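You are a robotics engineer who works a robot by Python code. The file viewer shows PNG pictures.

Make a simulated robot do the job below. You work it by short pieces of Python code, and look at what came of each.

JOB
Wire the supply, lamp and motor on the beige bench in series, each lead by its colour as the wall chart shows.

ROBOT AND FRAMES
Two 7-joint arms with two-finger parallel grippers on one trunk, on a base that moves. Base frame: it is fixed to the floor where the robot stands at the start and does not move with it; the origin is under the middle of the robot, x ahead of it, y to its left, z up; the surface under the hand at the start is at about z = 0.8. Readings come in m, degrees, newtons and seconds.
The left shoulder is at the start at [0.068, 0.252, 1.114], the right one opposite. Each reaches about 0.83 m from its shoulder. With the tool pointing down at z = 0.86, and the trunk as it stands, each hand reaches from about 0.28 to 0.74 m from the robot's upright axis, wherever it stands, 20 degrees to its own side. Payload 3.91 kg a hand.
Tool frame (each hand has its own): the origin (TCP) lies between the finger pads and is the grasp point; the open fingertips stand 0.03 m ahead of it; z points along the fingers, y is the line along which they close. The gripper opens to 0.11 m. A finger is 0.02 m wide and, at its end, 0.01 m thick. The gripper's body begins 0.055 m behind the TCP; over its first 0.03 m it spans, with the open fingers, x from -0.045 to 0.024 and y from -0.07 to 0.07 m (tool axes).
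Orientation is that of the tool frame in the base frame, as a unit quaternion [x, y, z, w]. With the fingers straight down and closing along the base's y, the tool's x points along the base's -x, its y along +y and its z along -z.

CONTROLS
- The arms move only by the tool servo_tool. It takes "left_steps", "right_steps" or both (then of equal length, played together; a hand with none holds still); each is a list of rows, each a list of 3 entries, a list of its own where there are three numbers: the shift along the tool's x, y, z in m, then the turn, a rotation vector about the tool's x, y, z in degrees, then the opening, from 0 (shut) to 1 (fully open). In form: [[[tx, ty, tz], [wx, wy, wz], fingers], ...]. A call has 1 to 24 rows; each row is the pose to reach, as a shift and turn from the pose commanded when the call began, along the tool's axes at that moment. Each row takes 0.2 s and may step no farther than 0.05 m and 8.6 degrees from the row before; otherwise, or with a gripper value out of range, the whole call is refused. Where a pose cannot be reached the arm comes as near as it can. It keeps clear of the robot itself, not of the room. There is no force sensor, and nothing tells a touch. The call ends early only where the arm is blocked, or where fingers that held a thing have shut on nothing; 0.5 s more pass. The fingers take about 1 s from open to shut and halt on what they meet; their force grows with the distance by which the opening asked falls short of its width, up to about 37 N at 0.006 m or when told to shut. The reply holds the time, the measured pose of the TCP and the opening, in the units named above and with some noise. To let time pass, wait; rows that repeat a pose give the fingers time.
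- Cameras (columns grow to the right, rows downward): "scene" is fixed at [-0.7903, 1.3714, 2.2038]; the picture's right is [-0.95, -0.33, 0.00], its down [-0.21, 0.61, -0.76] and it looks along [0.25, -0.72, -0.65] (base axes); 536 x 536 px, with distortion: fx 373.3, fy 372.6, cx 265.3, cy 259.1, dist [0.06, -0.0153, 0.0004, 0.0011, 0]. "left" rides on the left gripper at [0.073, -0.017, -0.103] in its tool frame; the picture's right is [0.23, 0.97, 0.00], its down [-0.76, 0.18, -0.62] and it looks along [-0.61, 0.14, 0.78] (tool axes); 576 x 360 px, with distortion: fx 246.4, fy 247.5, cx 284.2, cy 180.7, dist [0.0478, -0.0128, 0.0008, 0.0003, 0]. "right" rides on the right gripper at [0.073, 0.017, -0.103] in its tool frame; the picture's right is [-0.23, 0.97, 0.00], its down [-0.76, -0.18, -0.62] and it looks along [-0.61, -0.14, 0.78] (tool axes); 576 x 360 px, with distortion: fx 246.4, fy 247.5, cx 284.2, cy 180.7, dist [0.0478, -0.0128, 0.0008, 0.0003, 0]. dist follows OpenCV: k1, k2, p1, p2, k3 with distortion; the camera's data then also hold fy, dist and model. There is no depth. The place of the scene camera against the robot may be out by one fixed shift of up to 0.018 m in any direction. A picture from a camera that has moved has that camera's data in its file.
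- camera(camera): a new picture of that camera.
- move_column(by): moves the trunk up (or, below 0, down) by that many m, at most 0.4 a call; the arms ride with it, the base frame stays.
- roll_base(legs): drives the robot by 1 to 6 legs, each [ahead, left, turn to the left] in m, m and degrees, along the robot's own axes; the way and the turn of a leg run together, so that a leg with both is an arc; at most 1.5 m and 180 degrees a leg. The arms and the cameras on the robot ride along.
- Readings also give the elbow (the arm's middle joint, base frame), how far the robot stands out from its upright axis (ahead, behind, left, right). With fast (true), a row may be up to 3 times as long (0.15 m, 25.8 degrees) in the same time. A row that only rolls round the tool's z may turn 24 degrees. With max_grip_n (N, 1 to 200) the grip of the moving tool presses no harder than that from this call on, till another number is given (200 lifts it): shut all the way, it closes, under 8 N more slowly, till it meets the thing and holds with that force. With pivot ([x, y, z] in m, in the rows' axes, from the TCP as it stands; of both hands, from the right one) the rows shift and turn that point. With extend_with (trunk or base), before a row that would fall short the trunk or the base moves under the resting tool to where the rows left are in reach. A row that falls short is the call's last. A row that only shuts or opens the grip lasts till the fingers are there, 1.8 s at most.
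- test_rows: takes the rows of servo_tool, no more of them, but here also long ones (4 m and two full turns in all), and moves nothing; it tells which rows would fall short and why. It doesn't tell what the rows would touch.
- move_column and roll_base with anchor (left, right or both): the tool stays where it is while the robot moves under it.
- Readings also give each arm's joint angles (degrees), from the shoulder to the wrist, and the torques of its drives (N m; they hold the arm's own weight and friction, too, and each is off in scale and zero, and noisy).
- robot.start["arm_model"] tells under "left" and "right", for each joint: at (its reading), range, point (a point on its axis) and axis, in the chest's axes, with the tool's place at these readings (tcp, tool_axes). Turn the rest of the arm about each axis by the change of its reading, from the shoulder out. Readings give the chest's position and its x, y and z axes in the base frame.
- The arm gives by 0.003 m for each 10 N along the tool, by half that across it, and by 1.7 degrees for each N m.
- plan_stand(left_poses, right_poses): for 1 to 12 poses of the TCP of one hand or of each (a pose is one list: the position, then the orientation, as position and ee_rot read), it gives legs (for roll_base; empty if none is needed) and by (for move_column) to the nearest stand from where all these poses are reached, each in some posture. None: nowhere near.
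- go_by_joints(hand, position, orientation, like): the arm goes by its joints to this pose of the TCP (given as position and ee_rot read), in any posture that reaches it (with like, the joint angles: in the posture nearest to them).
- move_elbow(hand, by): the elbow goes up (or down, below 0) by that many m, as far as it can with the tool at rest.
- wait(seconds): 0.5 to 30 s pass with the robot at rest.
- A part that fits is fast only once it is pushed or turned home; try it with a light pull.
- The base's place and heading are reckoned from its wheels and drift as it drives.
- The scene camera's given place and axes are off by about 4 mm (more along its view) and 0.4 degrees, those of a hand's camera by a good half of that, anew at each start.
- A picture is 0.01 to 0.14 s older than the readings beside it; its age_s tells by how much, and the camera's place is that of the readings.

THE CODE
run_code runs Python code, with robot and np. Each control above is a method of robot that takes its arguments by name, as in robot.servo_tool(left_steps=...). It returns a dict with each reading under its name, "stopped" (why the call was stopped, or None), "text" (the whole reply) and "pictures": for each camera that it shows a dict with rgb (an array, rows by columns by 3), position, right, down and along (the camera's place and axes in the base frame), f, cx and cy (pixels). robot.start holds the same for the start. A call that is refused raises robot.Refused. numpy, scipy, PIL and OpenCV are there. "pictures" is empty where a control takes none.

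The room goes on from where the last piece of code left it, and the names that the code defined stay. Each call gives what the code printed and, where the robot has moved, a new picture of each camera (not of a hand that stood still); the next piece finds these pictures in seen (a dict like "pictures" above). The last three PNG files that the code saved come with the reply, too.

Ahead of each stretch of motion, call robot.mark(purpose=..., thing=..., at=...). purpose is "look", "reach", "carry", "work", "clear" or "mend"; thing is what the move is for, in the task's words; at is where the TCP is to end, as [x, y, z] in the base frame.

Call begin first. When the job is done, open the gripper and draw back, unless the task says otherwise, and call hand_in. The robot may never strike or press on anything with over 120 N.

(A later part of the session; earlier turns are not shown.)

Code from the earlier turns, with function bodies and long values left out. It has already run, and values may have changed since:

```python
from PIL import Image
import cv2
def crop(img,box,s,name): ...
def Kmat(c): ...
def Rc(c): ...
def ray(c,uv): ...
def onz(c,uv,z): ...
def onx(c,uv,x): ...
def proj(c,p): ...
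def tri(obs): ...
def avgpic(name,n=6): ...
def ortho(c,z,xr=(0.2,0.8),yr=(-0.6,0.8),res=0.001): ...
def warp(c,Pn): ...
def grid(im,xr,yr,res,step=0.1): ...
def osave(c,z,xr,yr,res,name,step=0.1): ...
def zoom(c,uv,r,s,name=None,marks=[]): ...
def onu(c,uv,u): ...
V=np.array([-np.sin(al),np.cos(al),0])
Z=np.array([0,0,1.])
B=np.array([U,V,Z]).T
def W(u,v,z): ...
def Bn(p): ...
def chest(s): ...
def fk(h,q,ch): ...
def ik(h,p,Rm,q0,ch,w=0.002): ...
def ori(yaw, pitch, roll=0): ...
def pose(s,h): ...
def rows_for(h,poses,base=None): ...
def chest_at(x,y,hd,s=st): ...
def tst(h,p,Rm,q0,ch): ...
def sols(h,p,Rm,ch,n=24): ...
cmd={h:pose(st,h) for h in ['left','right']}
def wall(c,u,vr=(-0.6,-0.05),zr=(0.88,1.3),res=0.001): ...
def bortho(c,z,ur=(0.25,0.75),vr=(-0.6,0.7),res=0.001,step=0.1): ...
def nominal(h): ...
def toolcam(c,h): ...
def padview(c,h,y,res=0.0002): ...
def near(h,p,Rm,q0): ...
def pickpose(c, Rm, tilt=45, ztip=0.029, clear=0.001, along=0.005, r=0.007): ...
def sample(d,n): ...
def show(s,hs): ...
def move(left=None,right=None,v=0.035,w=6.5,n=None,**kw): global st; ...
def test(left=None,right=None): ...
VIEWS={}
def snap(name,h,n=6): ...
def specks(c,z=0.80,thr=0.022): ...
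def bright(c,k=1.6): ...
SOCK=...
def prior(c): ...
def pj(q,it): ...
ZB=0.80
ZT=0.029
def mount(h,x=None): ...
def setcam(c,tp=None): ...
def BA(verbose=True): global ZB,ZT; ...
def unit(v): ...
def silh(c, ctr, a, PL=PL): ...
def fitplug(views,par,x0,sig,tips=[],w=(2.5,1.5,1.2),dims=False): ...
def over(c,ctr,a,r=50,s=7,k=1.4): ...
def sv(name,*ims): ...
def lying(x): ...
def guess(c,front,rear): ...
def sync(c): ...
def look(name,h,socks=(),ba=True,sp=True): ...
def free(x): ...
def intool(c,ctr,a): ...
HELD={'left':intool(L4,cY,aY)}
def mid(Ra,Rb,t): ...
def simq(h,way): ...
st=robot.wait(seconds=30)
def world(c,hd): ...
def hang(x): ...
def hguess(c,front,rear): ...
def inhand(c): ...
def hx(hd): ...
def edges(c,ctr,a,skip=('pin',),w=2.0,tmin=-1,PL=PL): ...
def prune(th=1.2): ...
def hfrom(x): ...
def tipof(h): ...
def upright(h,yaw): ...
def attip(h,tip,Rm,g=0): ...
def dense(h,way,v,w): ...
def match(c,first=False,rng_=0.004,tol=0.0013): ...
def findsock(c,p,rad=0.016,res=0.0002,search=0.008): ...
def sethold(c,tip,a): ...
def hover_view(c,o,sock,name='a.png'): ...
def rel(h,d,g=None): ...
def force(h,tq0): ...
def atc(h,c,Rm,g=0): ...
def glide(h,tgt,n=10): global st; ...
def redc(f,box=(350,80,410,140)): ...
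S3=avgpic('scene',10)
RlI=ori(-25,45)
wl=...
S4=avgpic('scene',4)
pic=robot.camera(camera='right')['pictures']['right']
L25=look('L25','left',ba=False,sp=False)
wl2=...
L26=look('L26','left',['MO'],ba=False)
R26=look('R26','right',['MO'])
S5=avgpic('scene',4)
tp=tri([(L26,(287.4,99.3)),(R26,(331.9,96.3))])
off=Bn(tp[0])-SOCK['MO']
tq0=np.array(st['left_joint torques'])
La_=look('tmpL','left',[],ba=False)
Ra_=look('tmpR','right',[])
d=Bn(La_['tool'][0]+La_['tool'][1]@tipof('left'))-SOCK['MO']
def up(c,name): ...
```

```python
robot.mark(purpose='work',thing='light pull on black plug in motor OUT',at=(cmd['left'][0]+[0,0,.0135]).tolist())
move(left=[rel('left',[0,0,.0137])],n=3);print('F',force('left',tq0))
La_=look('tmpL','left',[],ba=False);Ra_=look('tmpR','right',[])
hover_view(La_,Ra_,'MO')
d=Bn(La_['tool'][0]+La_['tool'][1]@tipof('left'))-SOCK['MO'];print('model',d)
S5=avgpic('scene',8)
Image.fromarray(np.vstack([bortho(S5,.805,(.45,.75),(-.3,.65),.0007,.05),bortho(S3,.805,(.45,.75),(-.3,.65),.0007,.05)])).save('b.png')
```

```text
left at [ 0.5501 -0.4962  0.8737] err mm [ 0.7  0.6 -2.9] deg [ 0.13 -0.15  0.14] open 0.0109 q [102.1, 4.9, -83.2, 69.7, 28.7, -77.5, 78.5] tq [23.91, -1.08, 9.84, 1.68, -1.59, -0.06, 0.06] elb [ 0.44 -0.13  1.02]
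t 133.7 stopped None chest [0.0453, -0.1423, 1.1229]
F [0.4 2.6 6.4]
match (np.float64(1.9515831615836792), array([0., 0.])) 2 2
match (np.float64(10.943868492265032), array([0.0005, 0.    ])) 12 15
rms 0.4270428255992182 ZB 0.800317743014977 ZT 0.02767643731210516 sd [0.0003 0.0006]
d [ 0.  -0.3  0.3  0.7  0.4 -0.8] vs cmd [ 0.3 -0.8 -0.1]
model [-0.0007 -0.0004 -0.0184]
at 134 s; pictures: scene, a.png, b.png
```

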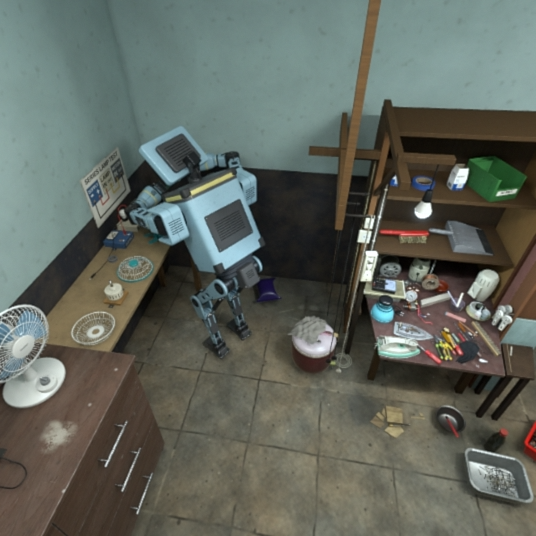

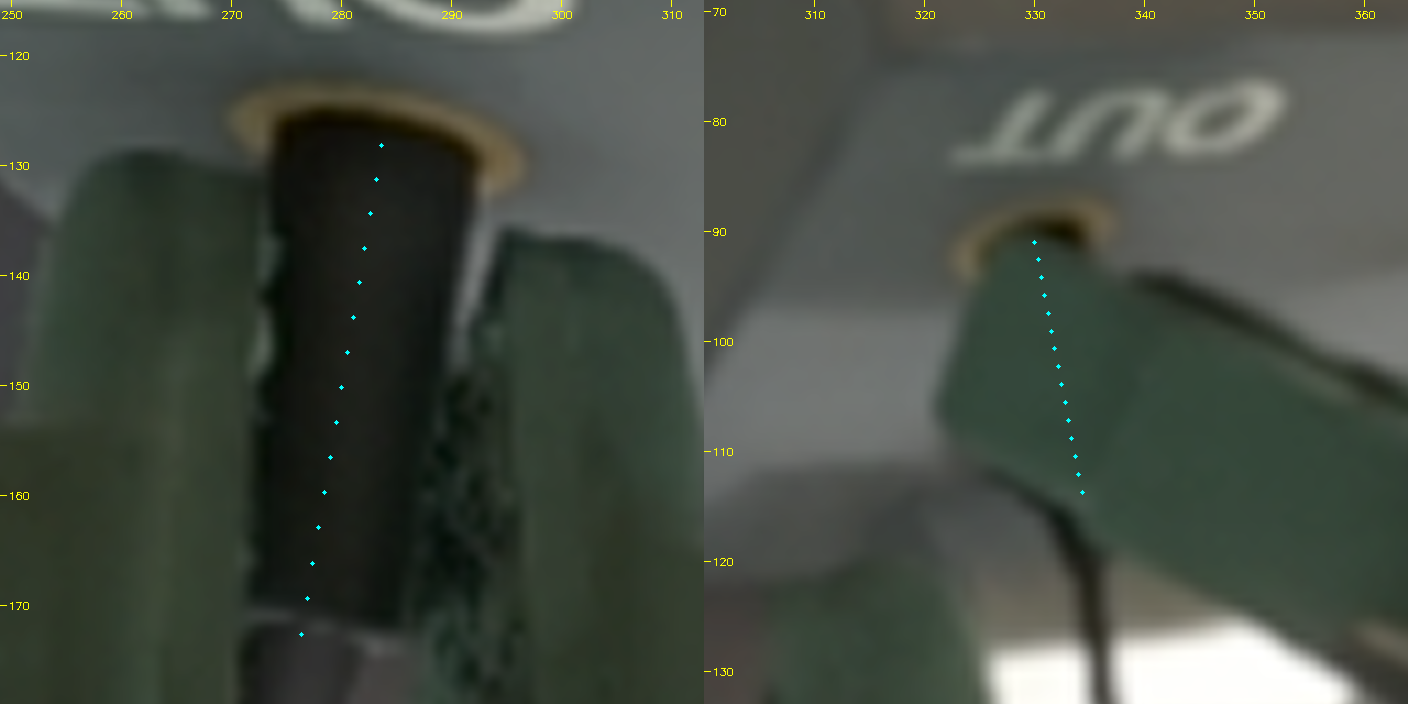

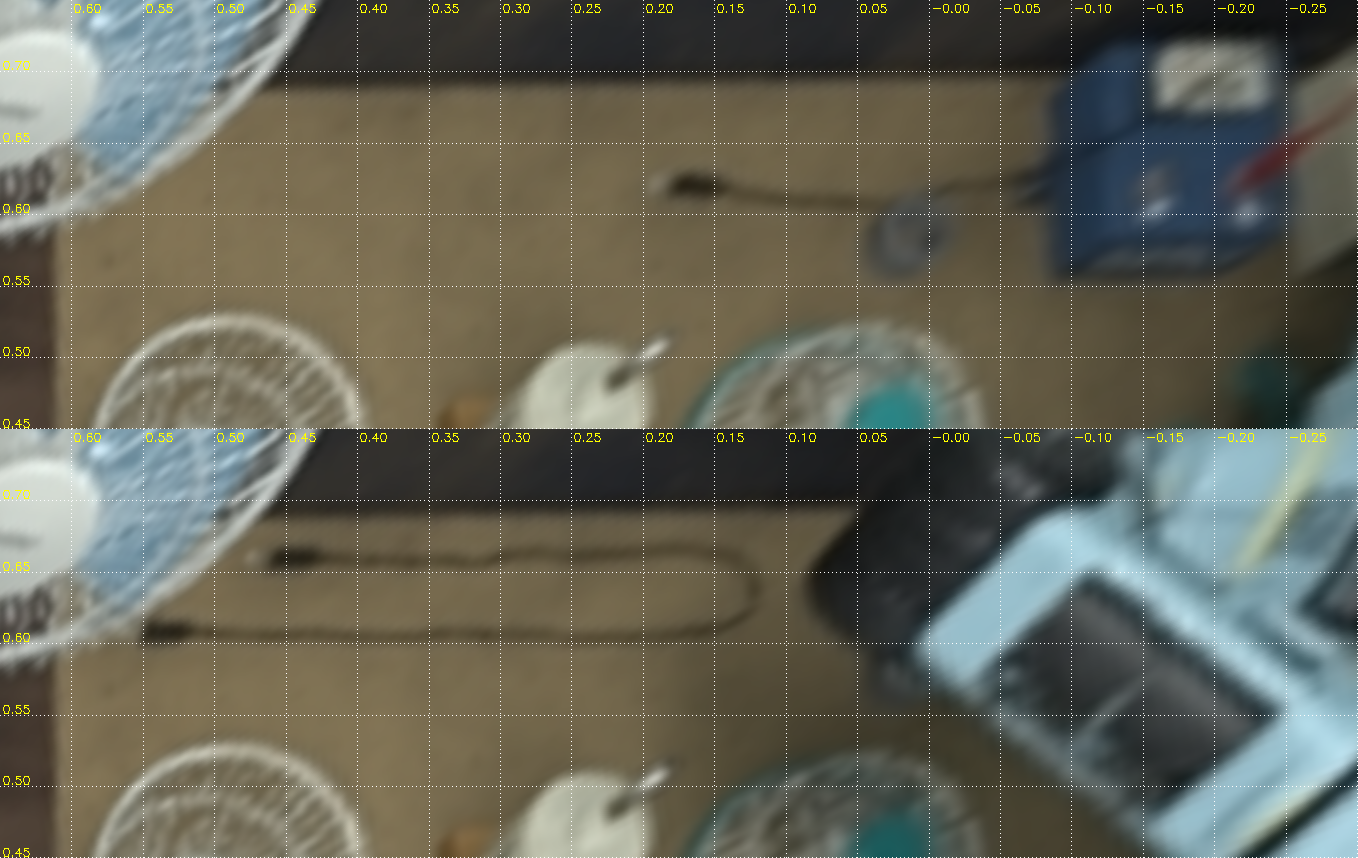

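```python
cB=W(.600,.172,ZB+.006)
RpB=ori(-97,-45,2)
pgB=pickpose(cB,RpB,ztip=ZT,r=.006)
preB=pgB+W(-.006,-.002,.032)
Rl0=cmd['left'][1];p0=cmd['left'][0]
def atw(w,Rm,g): return (W(*w)+Rm[:,2]*.19,Rm,g)
wl=[(p0+W(-.034,.013,.02),Rl0,.3),atw([.385,-.27,1.09],mid(Rl0,RpB,.1),.3),atw([.47,-.05,1.135],mid(Rl0,RpB,.48),.25),atw([.545,.015,1.075],mid(Rl0,RpB,.82),.22),(preB,RpB,.22)]
wr=[(cmd['right'][0]+W(-.001,0,0),cmd['right'][1],.3),(W(.435,-.57,.95),ori(23,45),.3),(W(.435,-.42,.95),ori(25,45),.3),(W(.45,-.30,.94),ori(27,45),.3),(W(.46,-.26,.935),ori(28,45),.3)]
print([Bn(w[0]).round(2) for w in wl])
simq('left',wl+[(pgB,RpB,0)]);simq('right',wr)
TT=None;T_=list(dense('left',wl,.04,7)[0]);print(T_)
TT=[0]+[t+.7 for t in T_[1:]]
sl=sample(dense('left',wl,.04,7),20);sr=sample(dense('right',wr,.04,7),20);TT=None
RlI=ori(-55,45)
ex=[(pgB,RpB,0),atc('left',[.585,.13,.89],mid(RpB,RlI,.2)),atc('left',[.56,-.02,.93],mid(RpB,RlI,.7)),attip('left',SOCK['S-']+[0,0,.008],RlI)]
test(left=sl+ex,right=sr+[sr[-1]]*4)
```

```text
[array([ 0.52, -0.48,  0.9 ]), array([ 0.49, -0.32,  0.94]), array([ 0.52, -0.03,  0.95]), array([0.57, 0.11, 0.91]), array([0.59, 0.15, 0.86])]
[103.   7. -83.  80.  29. -85.  82.] 0.0 elb [ 0.45 -0.12  1.03] wr [ 0.39 -0.43  1.03] z [ 0.64 -0.3  -0.71]
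[ 105.   32.  -79.  118.   43. -100.   80.] 0.0 elb [0.5  0.01 1.05] wr [ 0.39 -0.27  1.09] z [ 0.56 -0.25 -0.79]
[ 108.   77.  -74.  133.   77. -102.   29.] 0.0 elb [0.44 0.26 1.1 ] wr [ 0.47 -0.05  1.14] z [ 0.26  0.11 -0.96]
[ 103.   85.  -81.  121.   68. -112.  -16.] 0.0 elb [0.41 0.29 1.1 ] wr [0.54 0.01 1.08] z [ 0.12  0.51 -0.85]
[  98.   81.  -89.  112.   55. -112.  -31.] 0.0 elb [0.42 0.28 1.09] wr [0.57 0.02 0.99] z [ 0.11  0.7  -0.71]
[  95.   79.  -90.  108.   54. -107.  -30.] 0.0 elb [0.43 0.27 1.08] wr [0.58 0.02 0.96] z [ 0.11  0.7  -0.71]
[120.  41. -97.  85. 105. -41. -20.] 0.0 elb [ 0.01 -0.68  1.11] wr [ 0.32 -0.66  1.08] z [ 0.65  0.27 -0.71]
[121.  41. -99.  92.  99. -38. -11.] 0.0 elb [ 0.01 -0.68  1.12] wr [ 0.31 -0.62  1.08] z [ 0.65  0.28 -0.71]
[120.  31. -96. 106.  72. -42.  24.] 0.0001 elb [ 0.06 -0.65  1.12] wr [ 0.31 -0.48  1.08] z [ 0.64  0.3  -0.71]
[117.  15. -95. 105.  59. -48.  41.] 0.0 elb [ 0.13 -0.6   1.1 ] wr [ 0.33 -0.36  1.07] z [ 0.63  0.32 -0.71]
[116.   9. -95. 102.  57. -49.  43.] 0.0 elb [ 0.16 -0.57  1.1 ] wr [ 0.34 -0.32  1.07] z [ 0.62  0.33 -0.71]
[np.float64(0.0), np.float64(1.0383279828647605), np.float64(5.392186766321963), np.float64(12.620669805494195), np.float64(17.925033106439486), np.float64(20.733225442234048)]
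every row is in reach
at 134 s; pictures: scene
```

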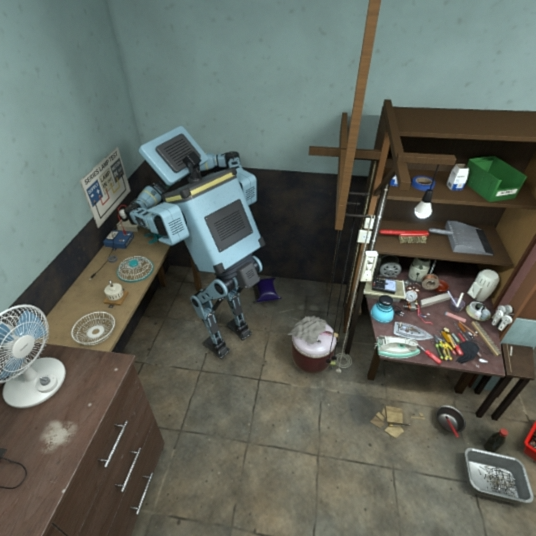

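```python
TT=None
robot.mark(purpose='clear',thing='black plug in motor OUT',at=wl[0][0].tolist())
move(left=[rel('left',[0,0,-.0025],.3)],n=1)
TT=[0]+[t+.7 for t in T_[1:]]
robot.mark(purpose='reach',thing='black lead, free plug',at=pgB.tolist())
move(left=wl,right=wr,n=24);TT=None
L27=look('L27','left',ba=False);R27=look('R27','right',['S-'])
sv('a.png',over(L27,cB,V,60,7))
```

```text
left at [ 0.5508 -0.4961  0.8745] err mm [1.4 0.7 0.4] deg [ 0.07 -0.26  0.04] open 0.0327 q [102.1, 4.9, -83.0, 69.6, 28.7, -77.6, 78.3] tq [19.82, -1.86, 8.09, 1.86, -0.85, 0.22, 0.09] elb [ 0.44 -0.13  1.02]
t 134.7 stopped None chest [0.0449, -0.142, 1.1231]
left at [0.5897 0.1543 0.8611] err mm [-1.4  1.5  1.2] deg [ 0.4   0.08 -0.25] open 0.0239 q [92.3, 81.1, -82.3, 111.3, 54.8, -112.6, -31.8] tq [10.01, 6.54, 8.61, 0.4, -0.51, -0.55, 0.11] elb [0.42 0.28 1.08]
right at [ 0.4604 -0.2599  0.937 ] err mm [0.4 0.1 2. ] deg [0.21 0.06 0.08] open 0.0335 q [120.8, 7.9, -99.7, 101.6, 58.4, -44.6, 47.3] tq [14.43, -0.07, 9.97, -0.65, -0.34, 0.58, 0.05] elb [ 0.16 -0.57  1.12]
t 139.9 stopped None chest [0.0437, -0.1431, 1.1241]
match (np.float64(10.71086063247053), array([ 0.001 , -0.0025])) 12 35
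match (np.float64(15.21181845518442), array([ 0.0005, -0.0005])) 18 20
S- [-0.2  0.2  0. ] 0.81
rms 0.42558506593433565 ZB 0.8000165361293732 ZT 0.0282537741349484 sd [0.0003 0.0005]
d [ 0.2  0.  -0.2 -0.3 -0.2 -1.5] vs cmd [0.1 0.3 0.8]
at 140 s; pictures: scene, right, left, a.png
```

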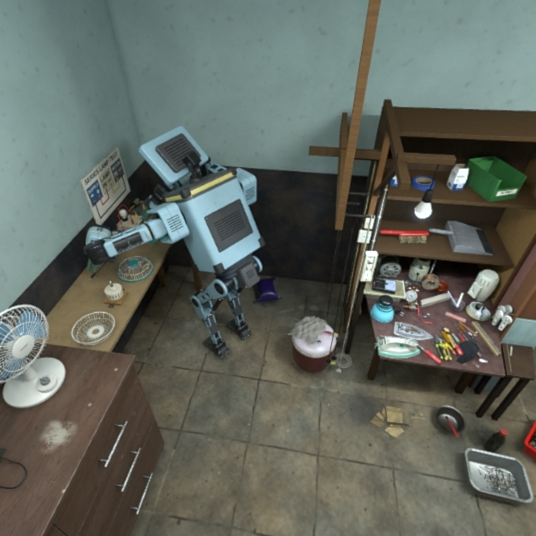

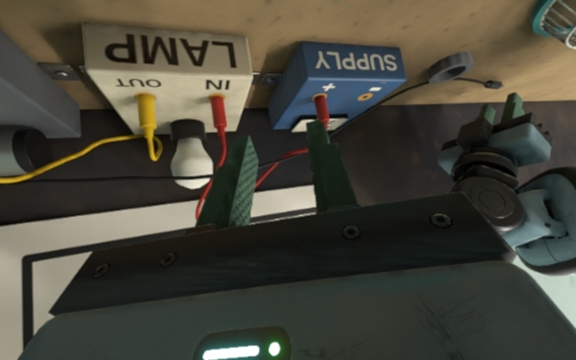

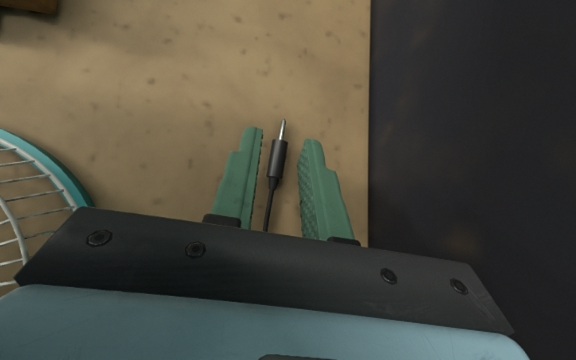

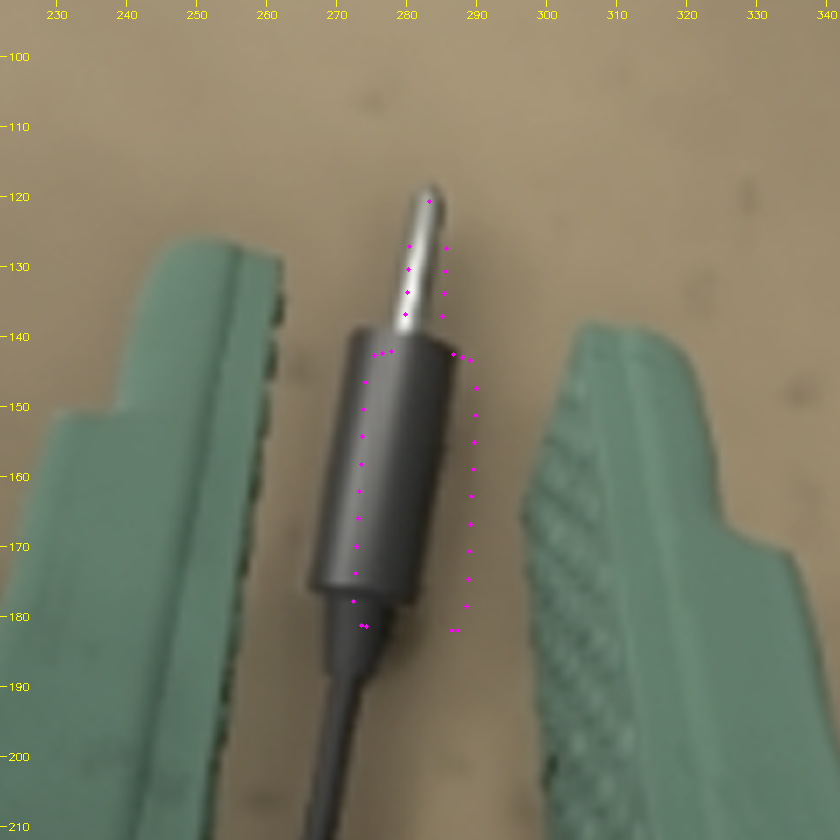

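```python
g=guess(L27,(279.7,140.4),(273.6,177.4))
x=fitplug([(L27,{})],lying,g,[.003,.003,.1],tips=[(L27,(283.5,118.1))],w=(1.5,1.2));print(g,np.degrees(x[2]))
cB,aB=lying(x);sync(L27);sync(R27)
RpB=ori(np.degrees(x[2])-180,-45,1);pg=pickpose(cB,RpB,ztip=ZT,r=.006,clear=.0003,along=.0055)
robot.mark(purpose='reach',thing='black lead, free plug',at=pg.tolist())
move(left=[(pg+[0,0,.014],RpB,.22),(pg,RpB,.22)],n=4)
L28=look('L28','left')
sv('a.png',over(L28,cB,aB,60,7))
print(intool(L28,cB,aB))
```

```text
fit [0.5965 0.1743 1.4588] sd [0.0001 0.0001 0.0058] rms 0.92 [28]
[np.float64(0.5963938874542358), np.float64(0.1746188387634824), np.float64(1.4578259631167454)] 83.58330053345944
left at [0.5926 0.1549 0.8287] err mm [-1.4 -1.2  1.3] deg [-0.45  0.15  0.27] open 0.0239 q [95.6, 79.0, -90.7, 107.8, 54.3, -108.0, -30.5] tq [8.15, 3.61, 6.63, 0.72, 0.43, 0.53, 0.17] elb [0.43 0.27 1.08]
t 141.1 stopped None chest [0.0428, -0.1432, 1.1234]
match (np.float64(12.449311477724429), array([ 0.002 , -0.0035])) 13 21
rms 0.4186655710342293 ZB 0.7999764991517352 ZT 0.028358495548016744 sd [0.0003 0.0004]
d [ 0.7  0.3 -0.1  0.2 -0.6 -0.2] vs cmd [-0.6 -1.1  1.5]
(array([-0.0025,  0.0002,  0.03  ]), array([ 0.7043, -0.0082,  0.7099]))
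at 141 s; pictures: scene, left, a.png
```

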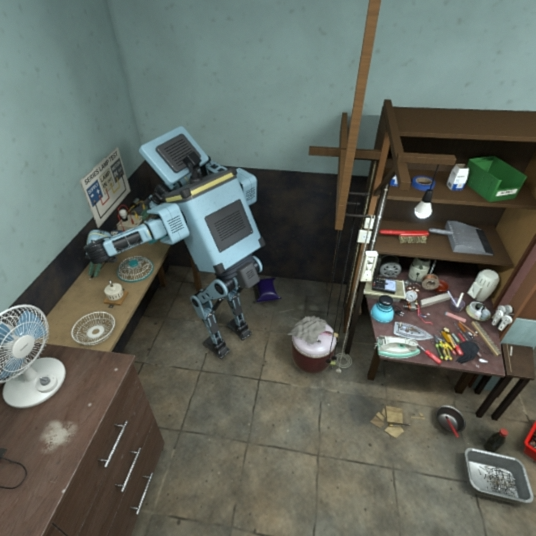

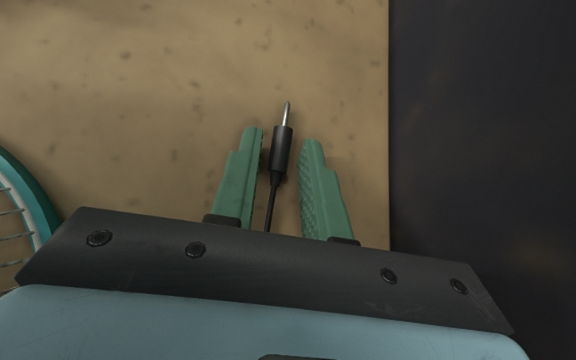

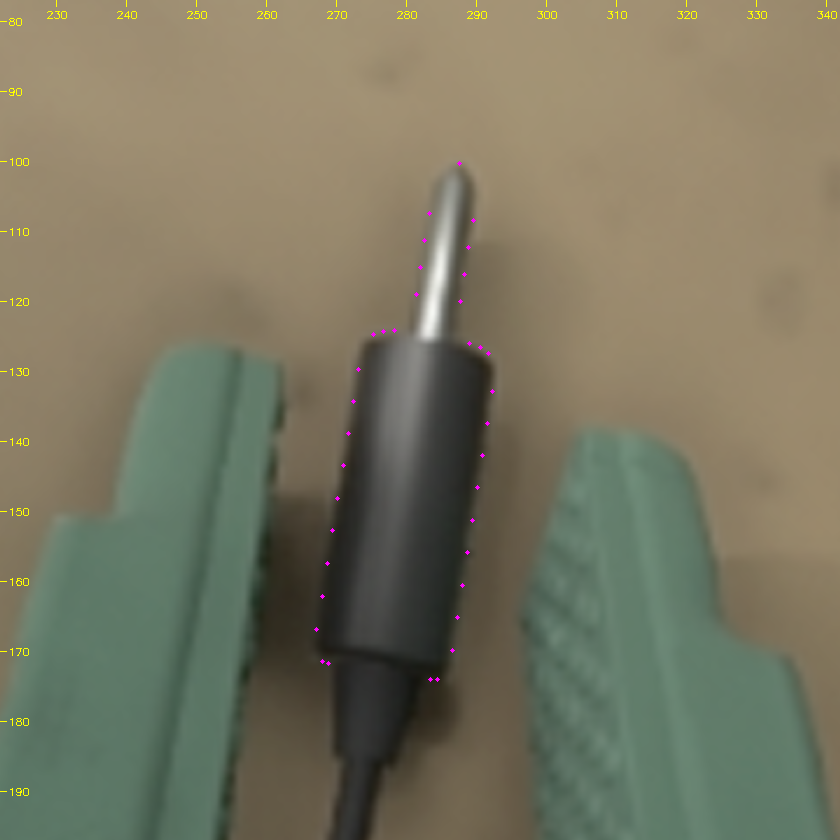

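```python
move(left=[rel('left',[0,0,-.0005],0)],n=1)
L29=look('L29','left',ba=False,sp=False)
HELD['left']=hfrom([-.0022,0,.0294,np.radians(46),0])
sv('c.png',over(L29,*world(L29,HELD['left']),55,7))
if 0.0095<st['left_opening']<0.0125:
    sync(L29);Ra=cmd['left'][1];RlI=upright('left',-55)
    wl=[atc('left',[.588,.15,.87],mid(Ra,RlI,.08)),atc('left',[.565,.04,.94],mid(Ra,RlI,.5)),atc('left',[.552,-.075,.925],mid(Ra,RlI,.95)),attip('left',SOCK['S-']+[0,0,.009],RlI)]
    sm=sample(dense('left',wl,.025,6),22)
    r=robot.test_rows(left_steps=rows_for('left',sm+[attip('left',SOCK['S-']+[0,0,-.03],RlI)]))['text'];print(r)
    if 'every row' in r:
        robot.mark(purpose='carry',thing='black lead to supply -',at=attip('left',SOCK['S-']-[0,0,.018],RlI)[0].tolist())
        move(left=wl,v=.025,w=6)
        L30=look('L30','left',['S-'],ba=False);R30=look('R30','right',['S-'])
        hover_view(L30,R30,'S-');up(R30,'b.png')
```

```text
left at [0.5927 0.1563 0.8286] err mm [-1.3  0.2  1.7] deg [-0.34  0.05  0.23] open 0.0108 q [95.6, 79.0, -90.6, 107.9, 54.6, -108.0, -30.4] tq [8.96, 3.67, 7.06, -0.27, -0.74, 0.99, 0.1] elb [0.43 0.27 1.08]
t 141.7 stopped None chest [0.0426, -0.1433, 1.1233]
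every row is in reach
left at [ 0.5556 -0.0872  0.8971] err mm [ 2.  -0.7 -3. ] deg [-0.   -0.07 -0.06] open 0.0108 q [94.7, 90.3, -83.7, 132.8, 49.3, -36.6, 40.1] tq [7.12, 5.28, 8.45, 1.21, -0.4, 0.47, 0.05] elb [0.39 0.31 1.11]
t 146.4 stopped None chest [0.0433, -0.1428, 1.1233]
match (np.float64(18.59333185661296), array([0.0005, 0.0005])) 21 22
S- [-0.3 -0.8  0. ] 0.96
match (np.float64(17.04612437058933), array([-0.0005, -0.0015])) 21 26
S- [1.4 1.6 0. ] 0.81
rms 0.4268968888968642 ZB 0.8000300509553921 ZT 0.028346791707943665 sd [0.0003 0.0004]
d [ 0.2 -0.2 -0.8 -0.1 -0.1 -0.6] vs cmd [-0.6 -0.5  0.5]
at 146 s; pictures: scene, left, c.png, a.png, b.png
```

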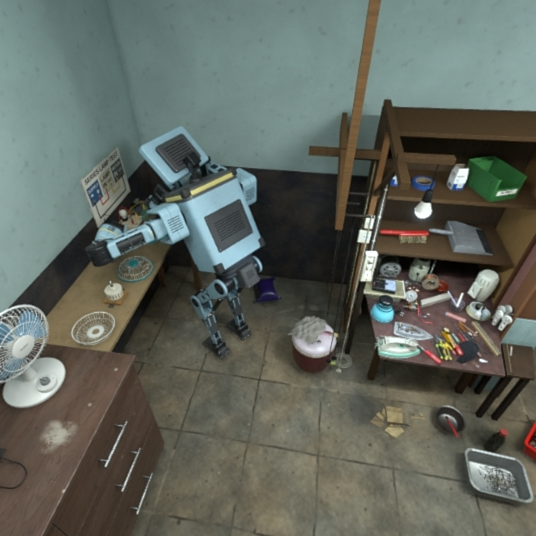

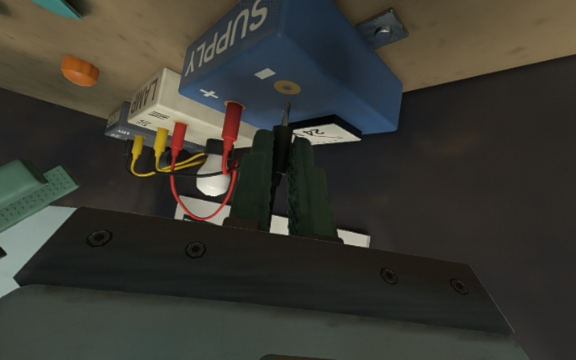

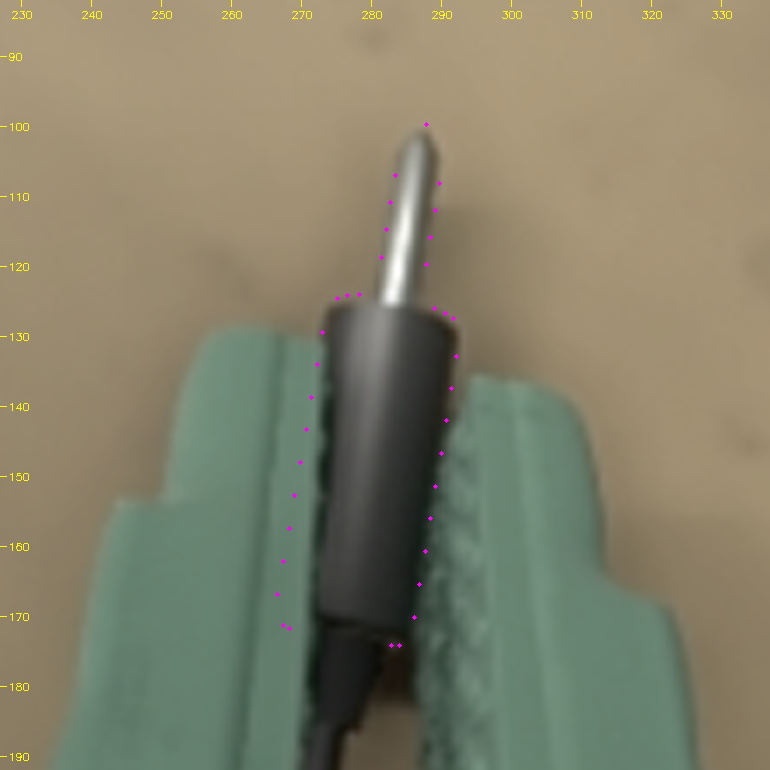

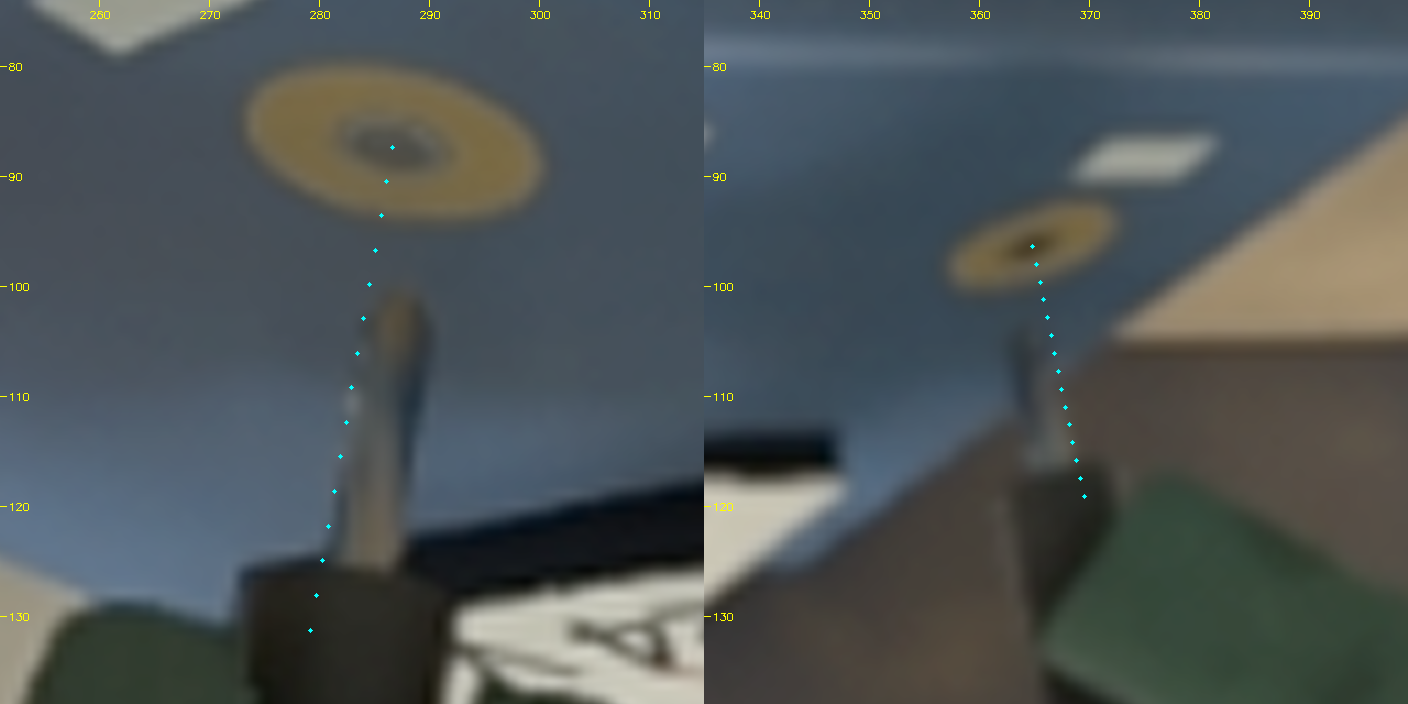

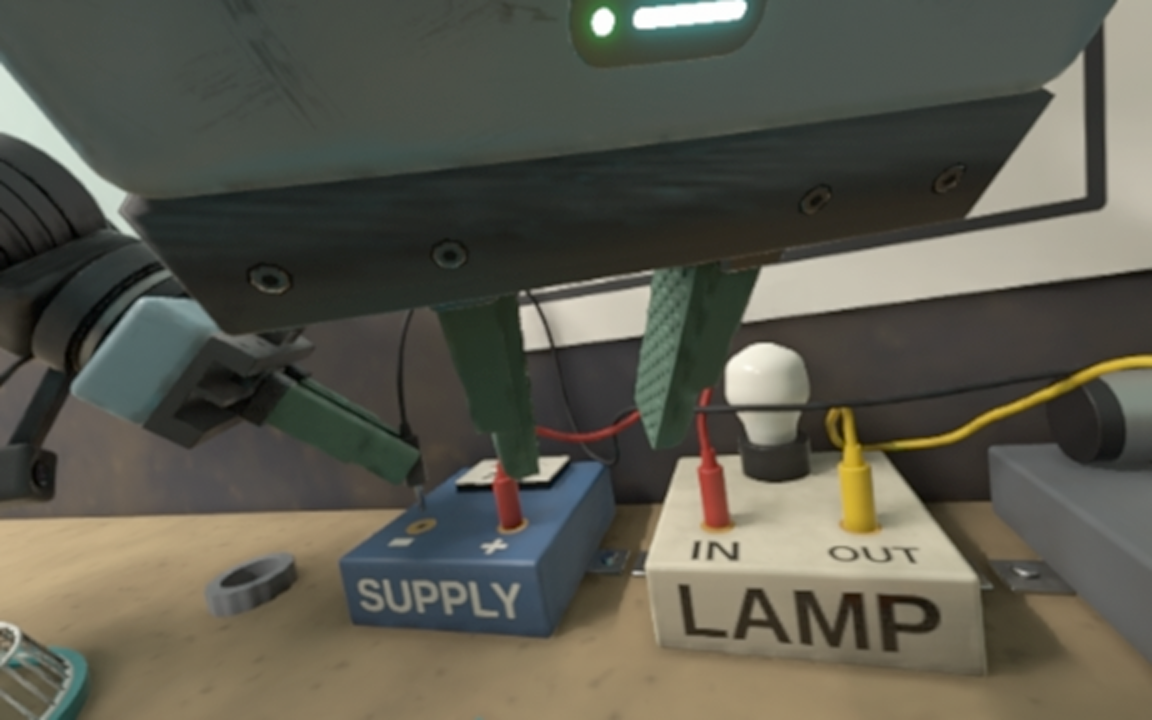

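```python
tp=tri([(L30,(287.8,100.3)),(R30,(364.5,103.4))]);off=Bn(tp[0])-SOCK['S-'];print(off,tp[1])
fc=tri([(L30,(283.3,128)),(R30,(366.9,117.7))]);print(Bn(fc[0])-SOCK['S-'],fc[1])
sethold(L30,tp[0],world(L30,HELD['left'])[1])
move(left=[rel('left',[-off[0],-off[1],-off[2]+.0025])],n=2)
L31=look('L31','left',['S-'],ba=False);R31=look('R31','right',['S-'])
hover_view(L31,R31,'S-')
d=Bn(L31['tool'][0]+L31['tool'][1]@tipof('left'))-SOCK['S-'];print('model',d)
```

```text
[ 0.0028 -0.0001  0.0072] [0.00010146096709611082, 0.0001014609670961391]
[ 0.0032 -0.0004  0.0248] [4.030978027543186e-05, 4.0309780275284654e-05]
[np.float64(-0.0024944139796299046), np.float64(2.8152559295027847e-05), np.float64(0.02898112876485572), np.float64(0.8028514559173918), np.float64(-1.2619866570931895e-16)]
left at [ 0.553  -0.086   0.8938] err mm [ 2.1  0.5 -1.6] deg [ 0.09 -0.19  0.01] open 0.0108 q [94.0, 90.3, -84.1, 133.1, 47.5, -36.3, 41.4] tq [7.25, 4.9, 7.95, 1.44, -0.4, 0.54, 0.09] elb [0.39 0.31 1.11]
t 147.1 stopped None chest [0.0456, -0.1422, 1.1233]
match (np.float64(14.607172393855532), array([-0.0005,  0.0025])) 21 21
S- [ 1.6 -1.8  0. ] 0.92
match (np.float64(18.774641855965847), array([-0.0015, -0.0015])) 22 25
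S- [2.3 1.6 0. ] 0.8
rms 0.4351874749385921 ZB 0.8001126937219813 ZT 0.028336923335934665 sd [0.0003 0.0004]
d [-0.5 -0.3 -0.8  0.1  0.1 -0. ] vs cmd [-0.4 -0.6  0.4]
model [0.     0.0002 0.0022]
at 147 s; pictures: scene, left, a.png
```

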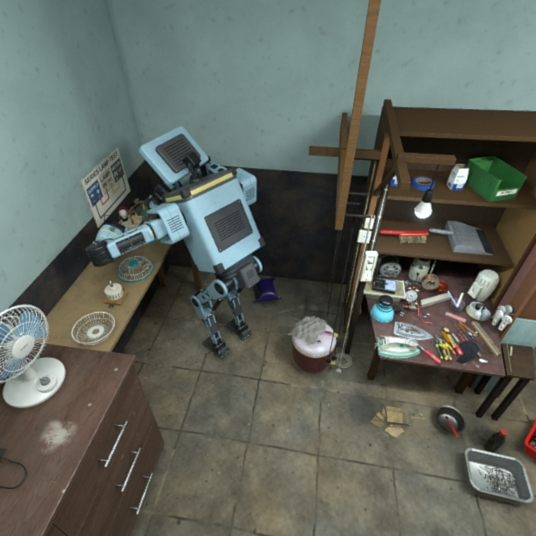

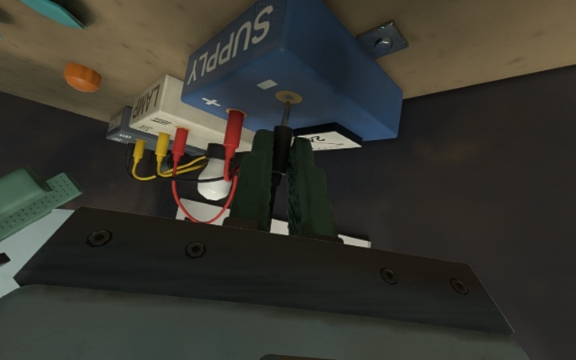

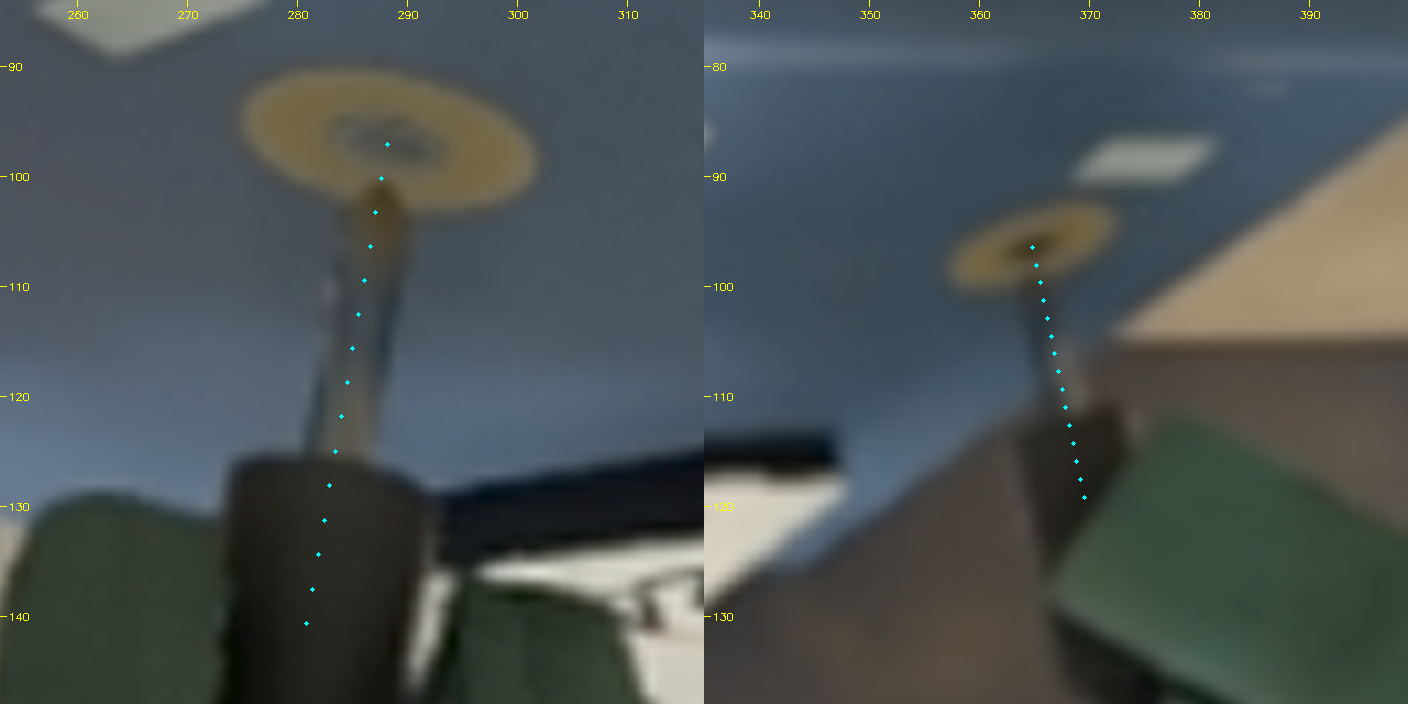

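```python
robot.mark(purpose='work',thing='black plug into supply -',at=(cmd['left'][0]-[0,0,.02]).tolist())
tq0=np.array(st['left_joint torques'])
move(left=[rel('left',[0,0,-.0022-.018-.0105])],n=7);print('F',force('left',tq0))
La_=look('tmpL','left',[],ba=False);Ra_=look('tmpR','right',[])
hover_view(La_,Ra_,'S-')
d=Bn(La_['tool'][0]+La_['tool'][1]@tipof('left'))-SOCK['S-'];print('model',d)
if d[2]<-.017 and not st['stopped']:
    robot.mark(purpose='work',thing='light pull on black plug in supply -',at=(cmd['left'][0]+[0,0,.0125]).tolist())
    move(left=[rel('left',[0,0,.0125])],n=3);print('F',force('left',tq0))
    Lb_=look('tmpL','left',[],ba=False);Rb_=look('tmpR','right',[])
    hover_view(Lb_,Rb_,'S-','b.png');up(Rb_,'c.png')
    print('model',Bn(Lb_['tool'][0]+Lb_['tool'][1]@tipof('left'))-SOCK['S-'])
```

```text
left at [ 0.5535 -0.0866  0.8712] err mm [ 2.6 -0.2  6.5] deg [-0.18 -1.43  0.26] open 0.0108 q [90.8, 89.2, -85.8, 131.6, 39.2, -32.8, 46.4] tq [-0.24, 3.1, -0.17, -0.16, 0.92, -0.85, 0.14] elb [0.39 0.31 1.1 ]
t 148.8 stopped None chest [0.0427, -0.1426, 1.1234]
F [  0.1  -2.1 -20.9]
match (np.float64(15.736153722312018), array([-0.001,  0.001])) 17 20
match (np.float64(18.460509928679535), array([0.0005, 0.001 ])) 23 23
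rms 0.4369426408874543 ZB 0.8001453912205123 ZT 0.028290226131813014 sd [0.0003 0.0004]
d [-0.1 -0.3  0.4  0.5 -0.1  0.4] vs cmd [-1.4 -0.2  0.7]
model [ 0.0004 -0.0005 -0.0185]
left at [ 0.5533 -0.0857  0.8724] err mm [ 2.5  0.7 -4.8] deg [-0.14 -0.13 -0.  ] open 0.0108 q [91.2, 89.0, -85.1, 131.9, 42.1, -34.5, 44.7] tq [9.66, 5.77, 10.34, 2.78, -0.4, 0.81, 0.06] elb [0.39 0.31 1.1 ]
t 149.7 stopped None chest [0.0446, -0.1423, 1.1235]
F [-2.7  2.5  8.3]
match (np.float64(16.661158341956206), array([0.   , 0.001])) 24 24
match (np.float64(22.920377307618164), array([-0.0005,  0.0005])) 24 24
rms 0.43574482188289126 ZB 0.8001231538045711 ZT 0.028371440718732568 sd [0.0003 0.0004]
d [-0.6  0.1  0.1  0.3  0.2 -0. ] vs cmd [ 0.2 -0.7  0.2]
model [-0.0001 -0.0002 -0.0183]
at 150 s; pictures: scene, left, a.png, b.png, c.png
```

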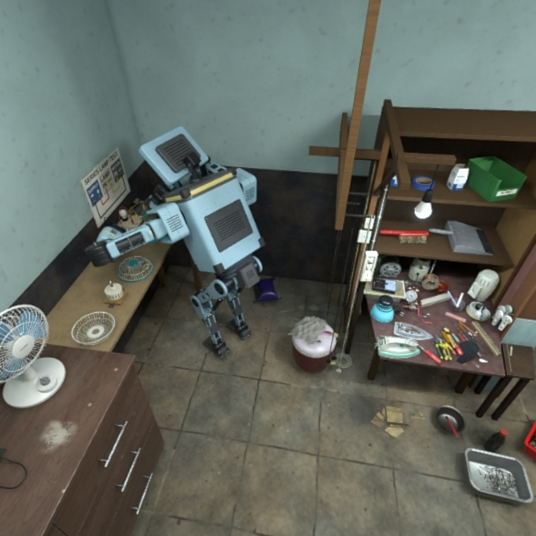

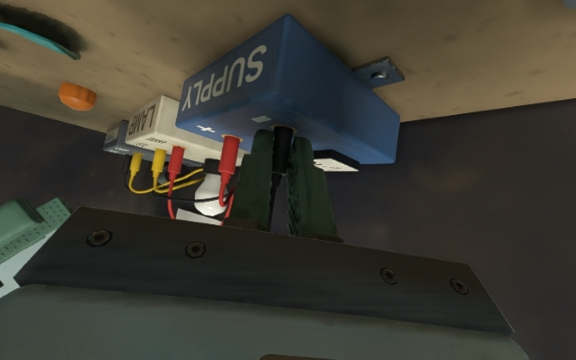

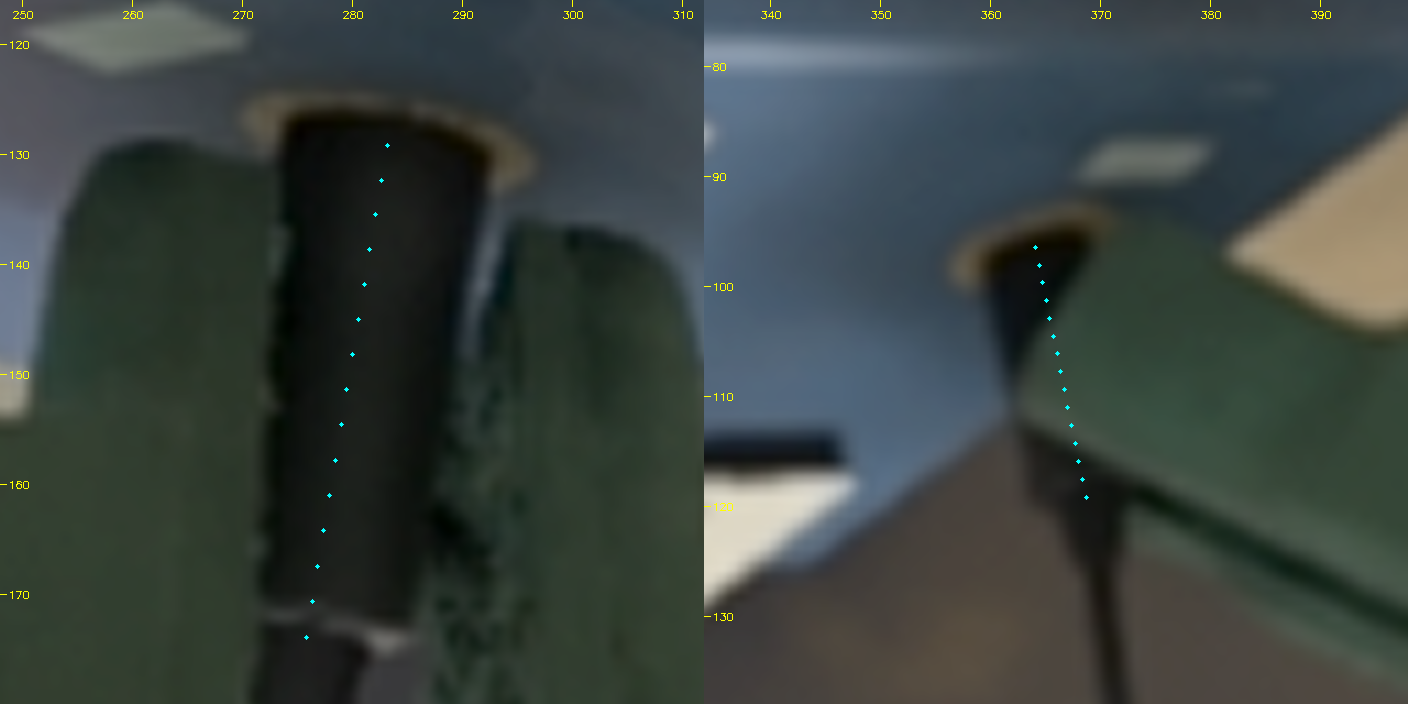

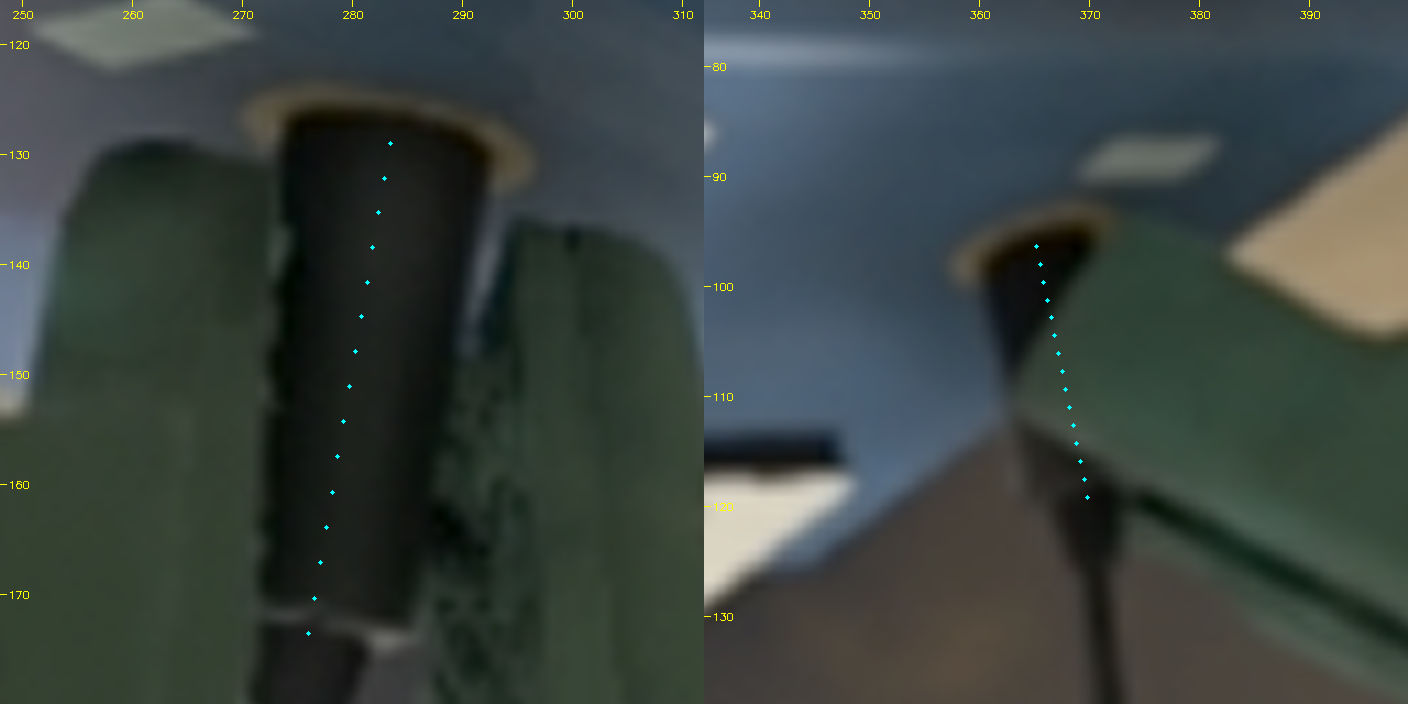

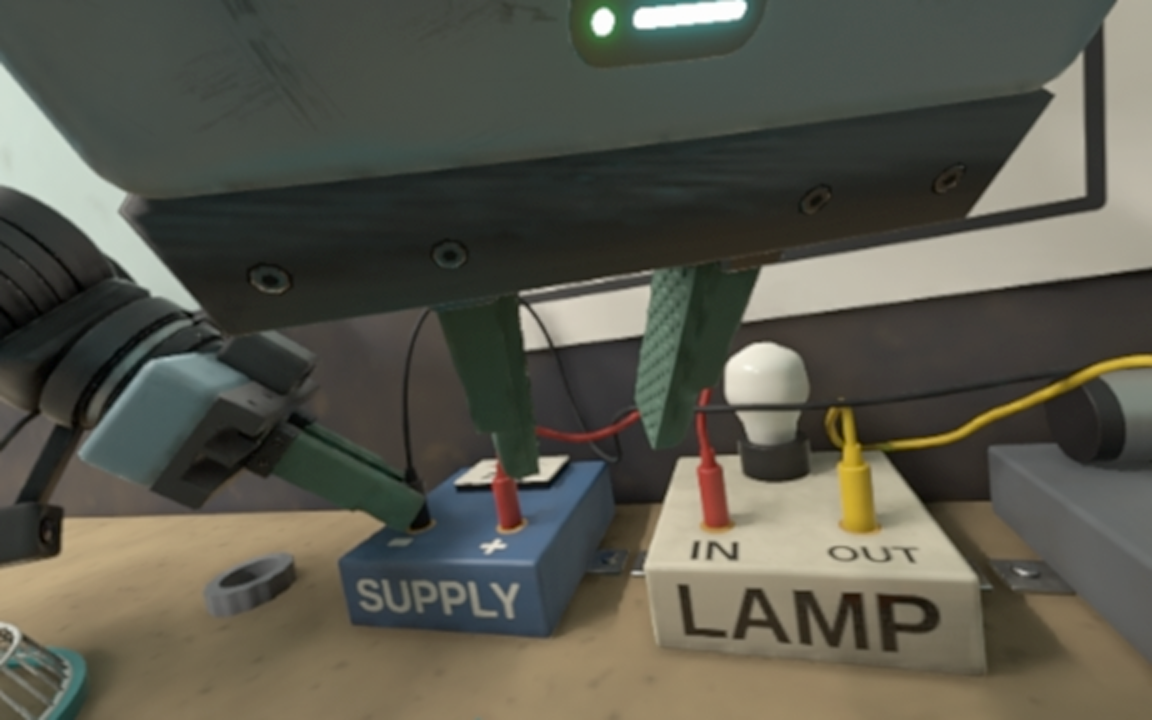

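```python
Rz_=Rb_;VIEWS['R32']=VIEWS.pop('tmpR')
p0,Rl0=cmd['left']
wl=[(p0+W(-.02,.03,.018),Rl0,.3),(W(.535,.04,1.0),Rl0,1.0)]
wr=[(cmd['right'][0]+W(-.015,-.015,.008),cmd['right'][1],.4),(W(.41,-.32,.965),ori(10,45),1.0)]
r=robot.test_rows(left_steps=rows_for('left',wl),right_steps=rows_for('right',wr))['text'];print(r)
if 'every row' in r:
    robot.mark(purpose='clear',thing='black plug in supply -',at=wl[-1][0].tolist())
    move(left=[rel('left',[0,0,-.003],.3)],n=1)
    TT=[0,2,7];move(left=wl,right=wr);TT=None
    L33=look('L33','left',ba=False);R33=look('R33','right')
    up(R33,'a.png')
    ims=[over(R33,B@(SOCK[k]+[0,0,.014]),-Z,28,8) for k in SOCK]
    Image.fromarray(np.vstack([np.hstack(ims[:3]),np.hstack(ims[3:])])).save('b.png')
```

```text
every row is in reach
left at [ 0.5523 -0.0861  0.8732] err mm [ 1.5  0.4 -1. ] deg [-0.12  0.01 -0.06] open 0.0328 q [91.1, 89.1, -85.1, 132.0, 42.1, -34.5, 44.7] tq [7.77, 6.0, 8.09, 1.43, -0.26, 0.59, 0.05] elb [0.39 0.31 1.1 ]
t 150.4 stopped None chest [0.0441, -0.1422, 1.1237]
left at [0.5365 0.041  0.9965] err mm [ 1.5  1.  -3.5] deg [-0.1  -0.11  0.1 ] open 0.1099 q [92.8, 119.9, -70.2, 135.4, 101.5, -33.0, -6.7] tq [1.08, 5.38, 7.88, -1.42, -0.1, 0.82, 0.11] elb [0.25 0.37 1.19]
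right at [ 0.4102 -0.3208  0.9655] err mm [ 0.2 -0.8  0.5] deg [-0.22 -0.34 -0.12] open 0.1098 q [123.4, 17.7, -97.2, 117.4, 49.4, -60.3, 68.9] tq [14.33, -0.97, 9.45, -1.66, -0.37, 0.22, -0.02] elb [ 0.12 -0.61  1.14]
t 152.7 stopped None chest [0.044, -0.1426, 1.1243]
match (np.float64(21.278278966920997), array([ 0.   , -0.001])) 24 25
match (np.float64(18.783169828608195), array([-0.0005, -0.0005])) 21 27
rms 0.4419935615672466 ZB 0.8000942550355118 ZT 0.028425624222455242 sd [0.0003 0.0004]
d [ 0.  -0.3 -0.2  0.3 -0.1 -0.5] vs cmd [ 0.2 -0.7  0.1]
at 153 s; pictures: scene, right, left, a.png, b.png
```

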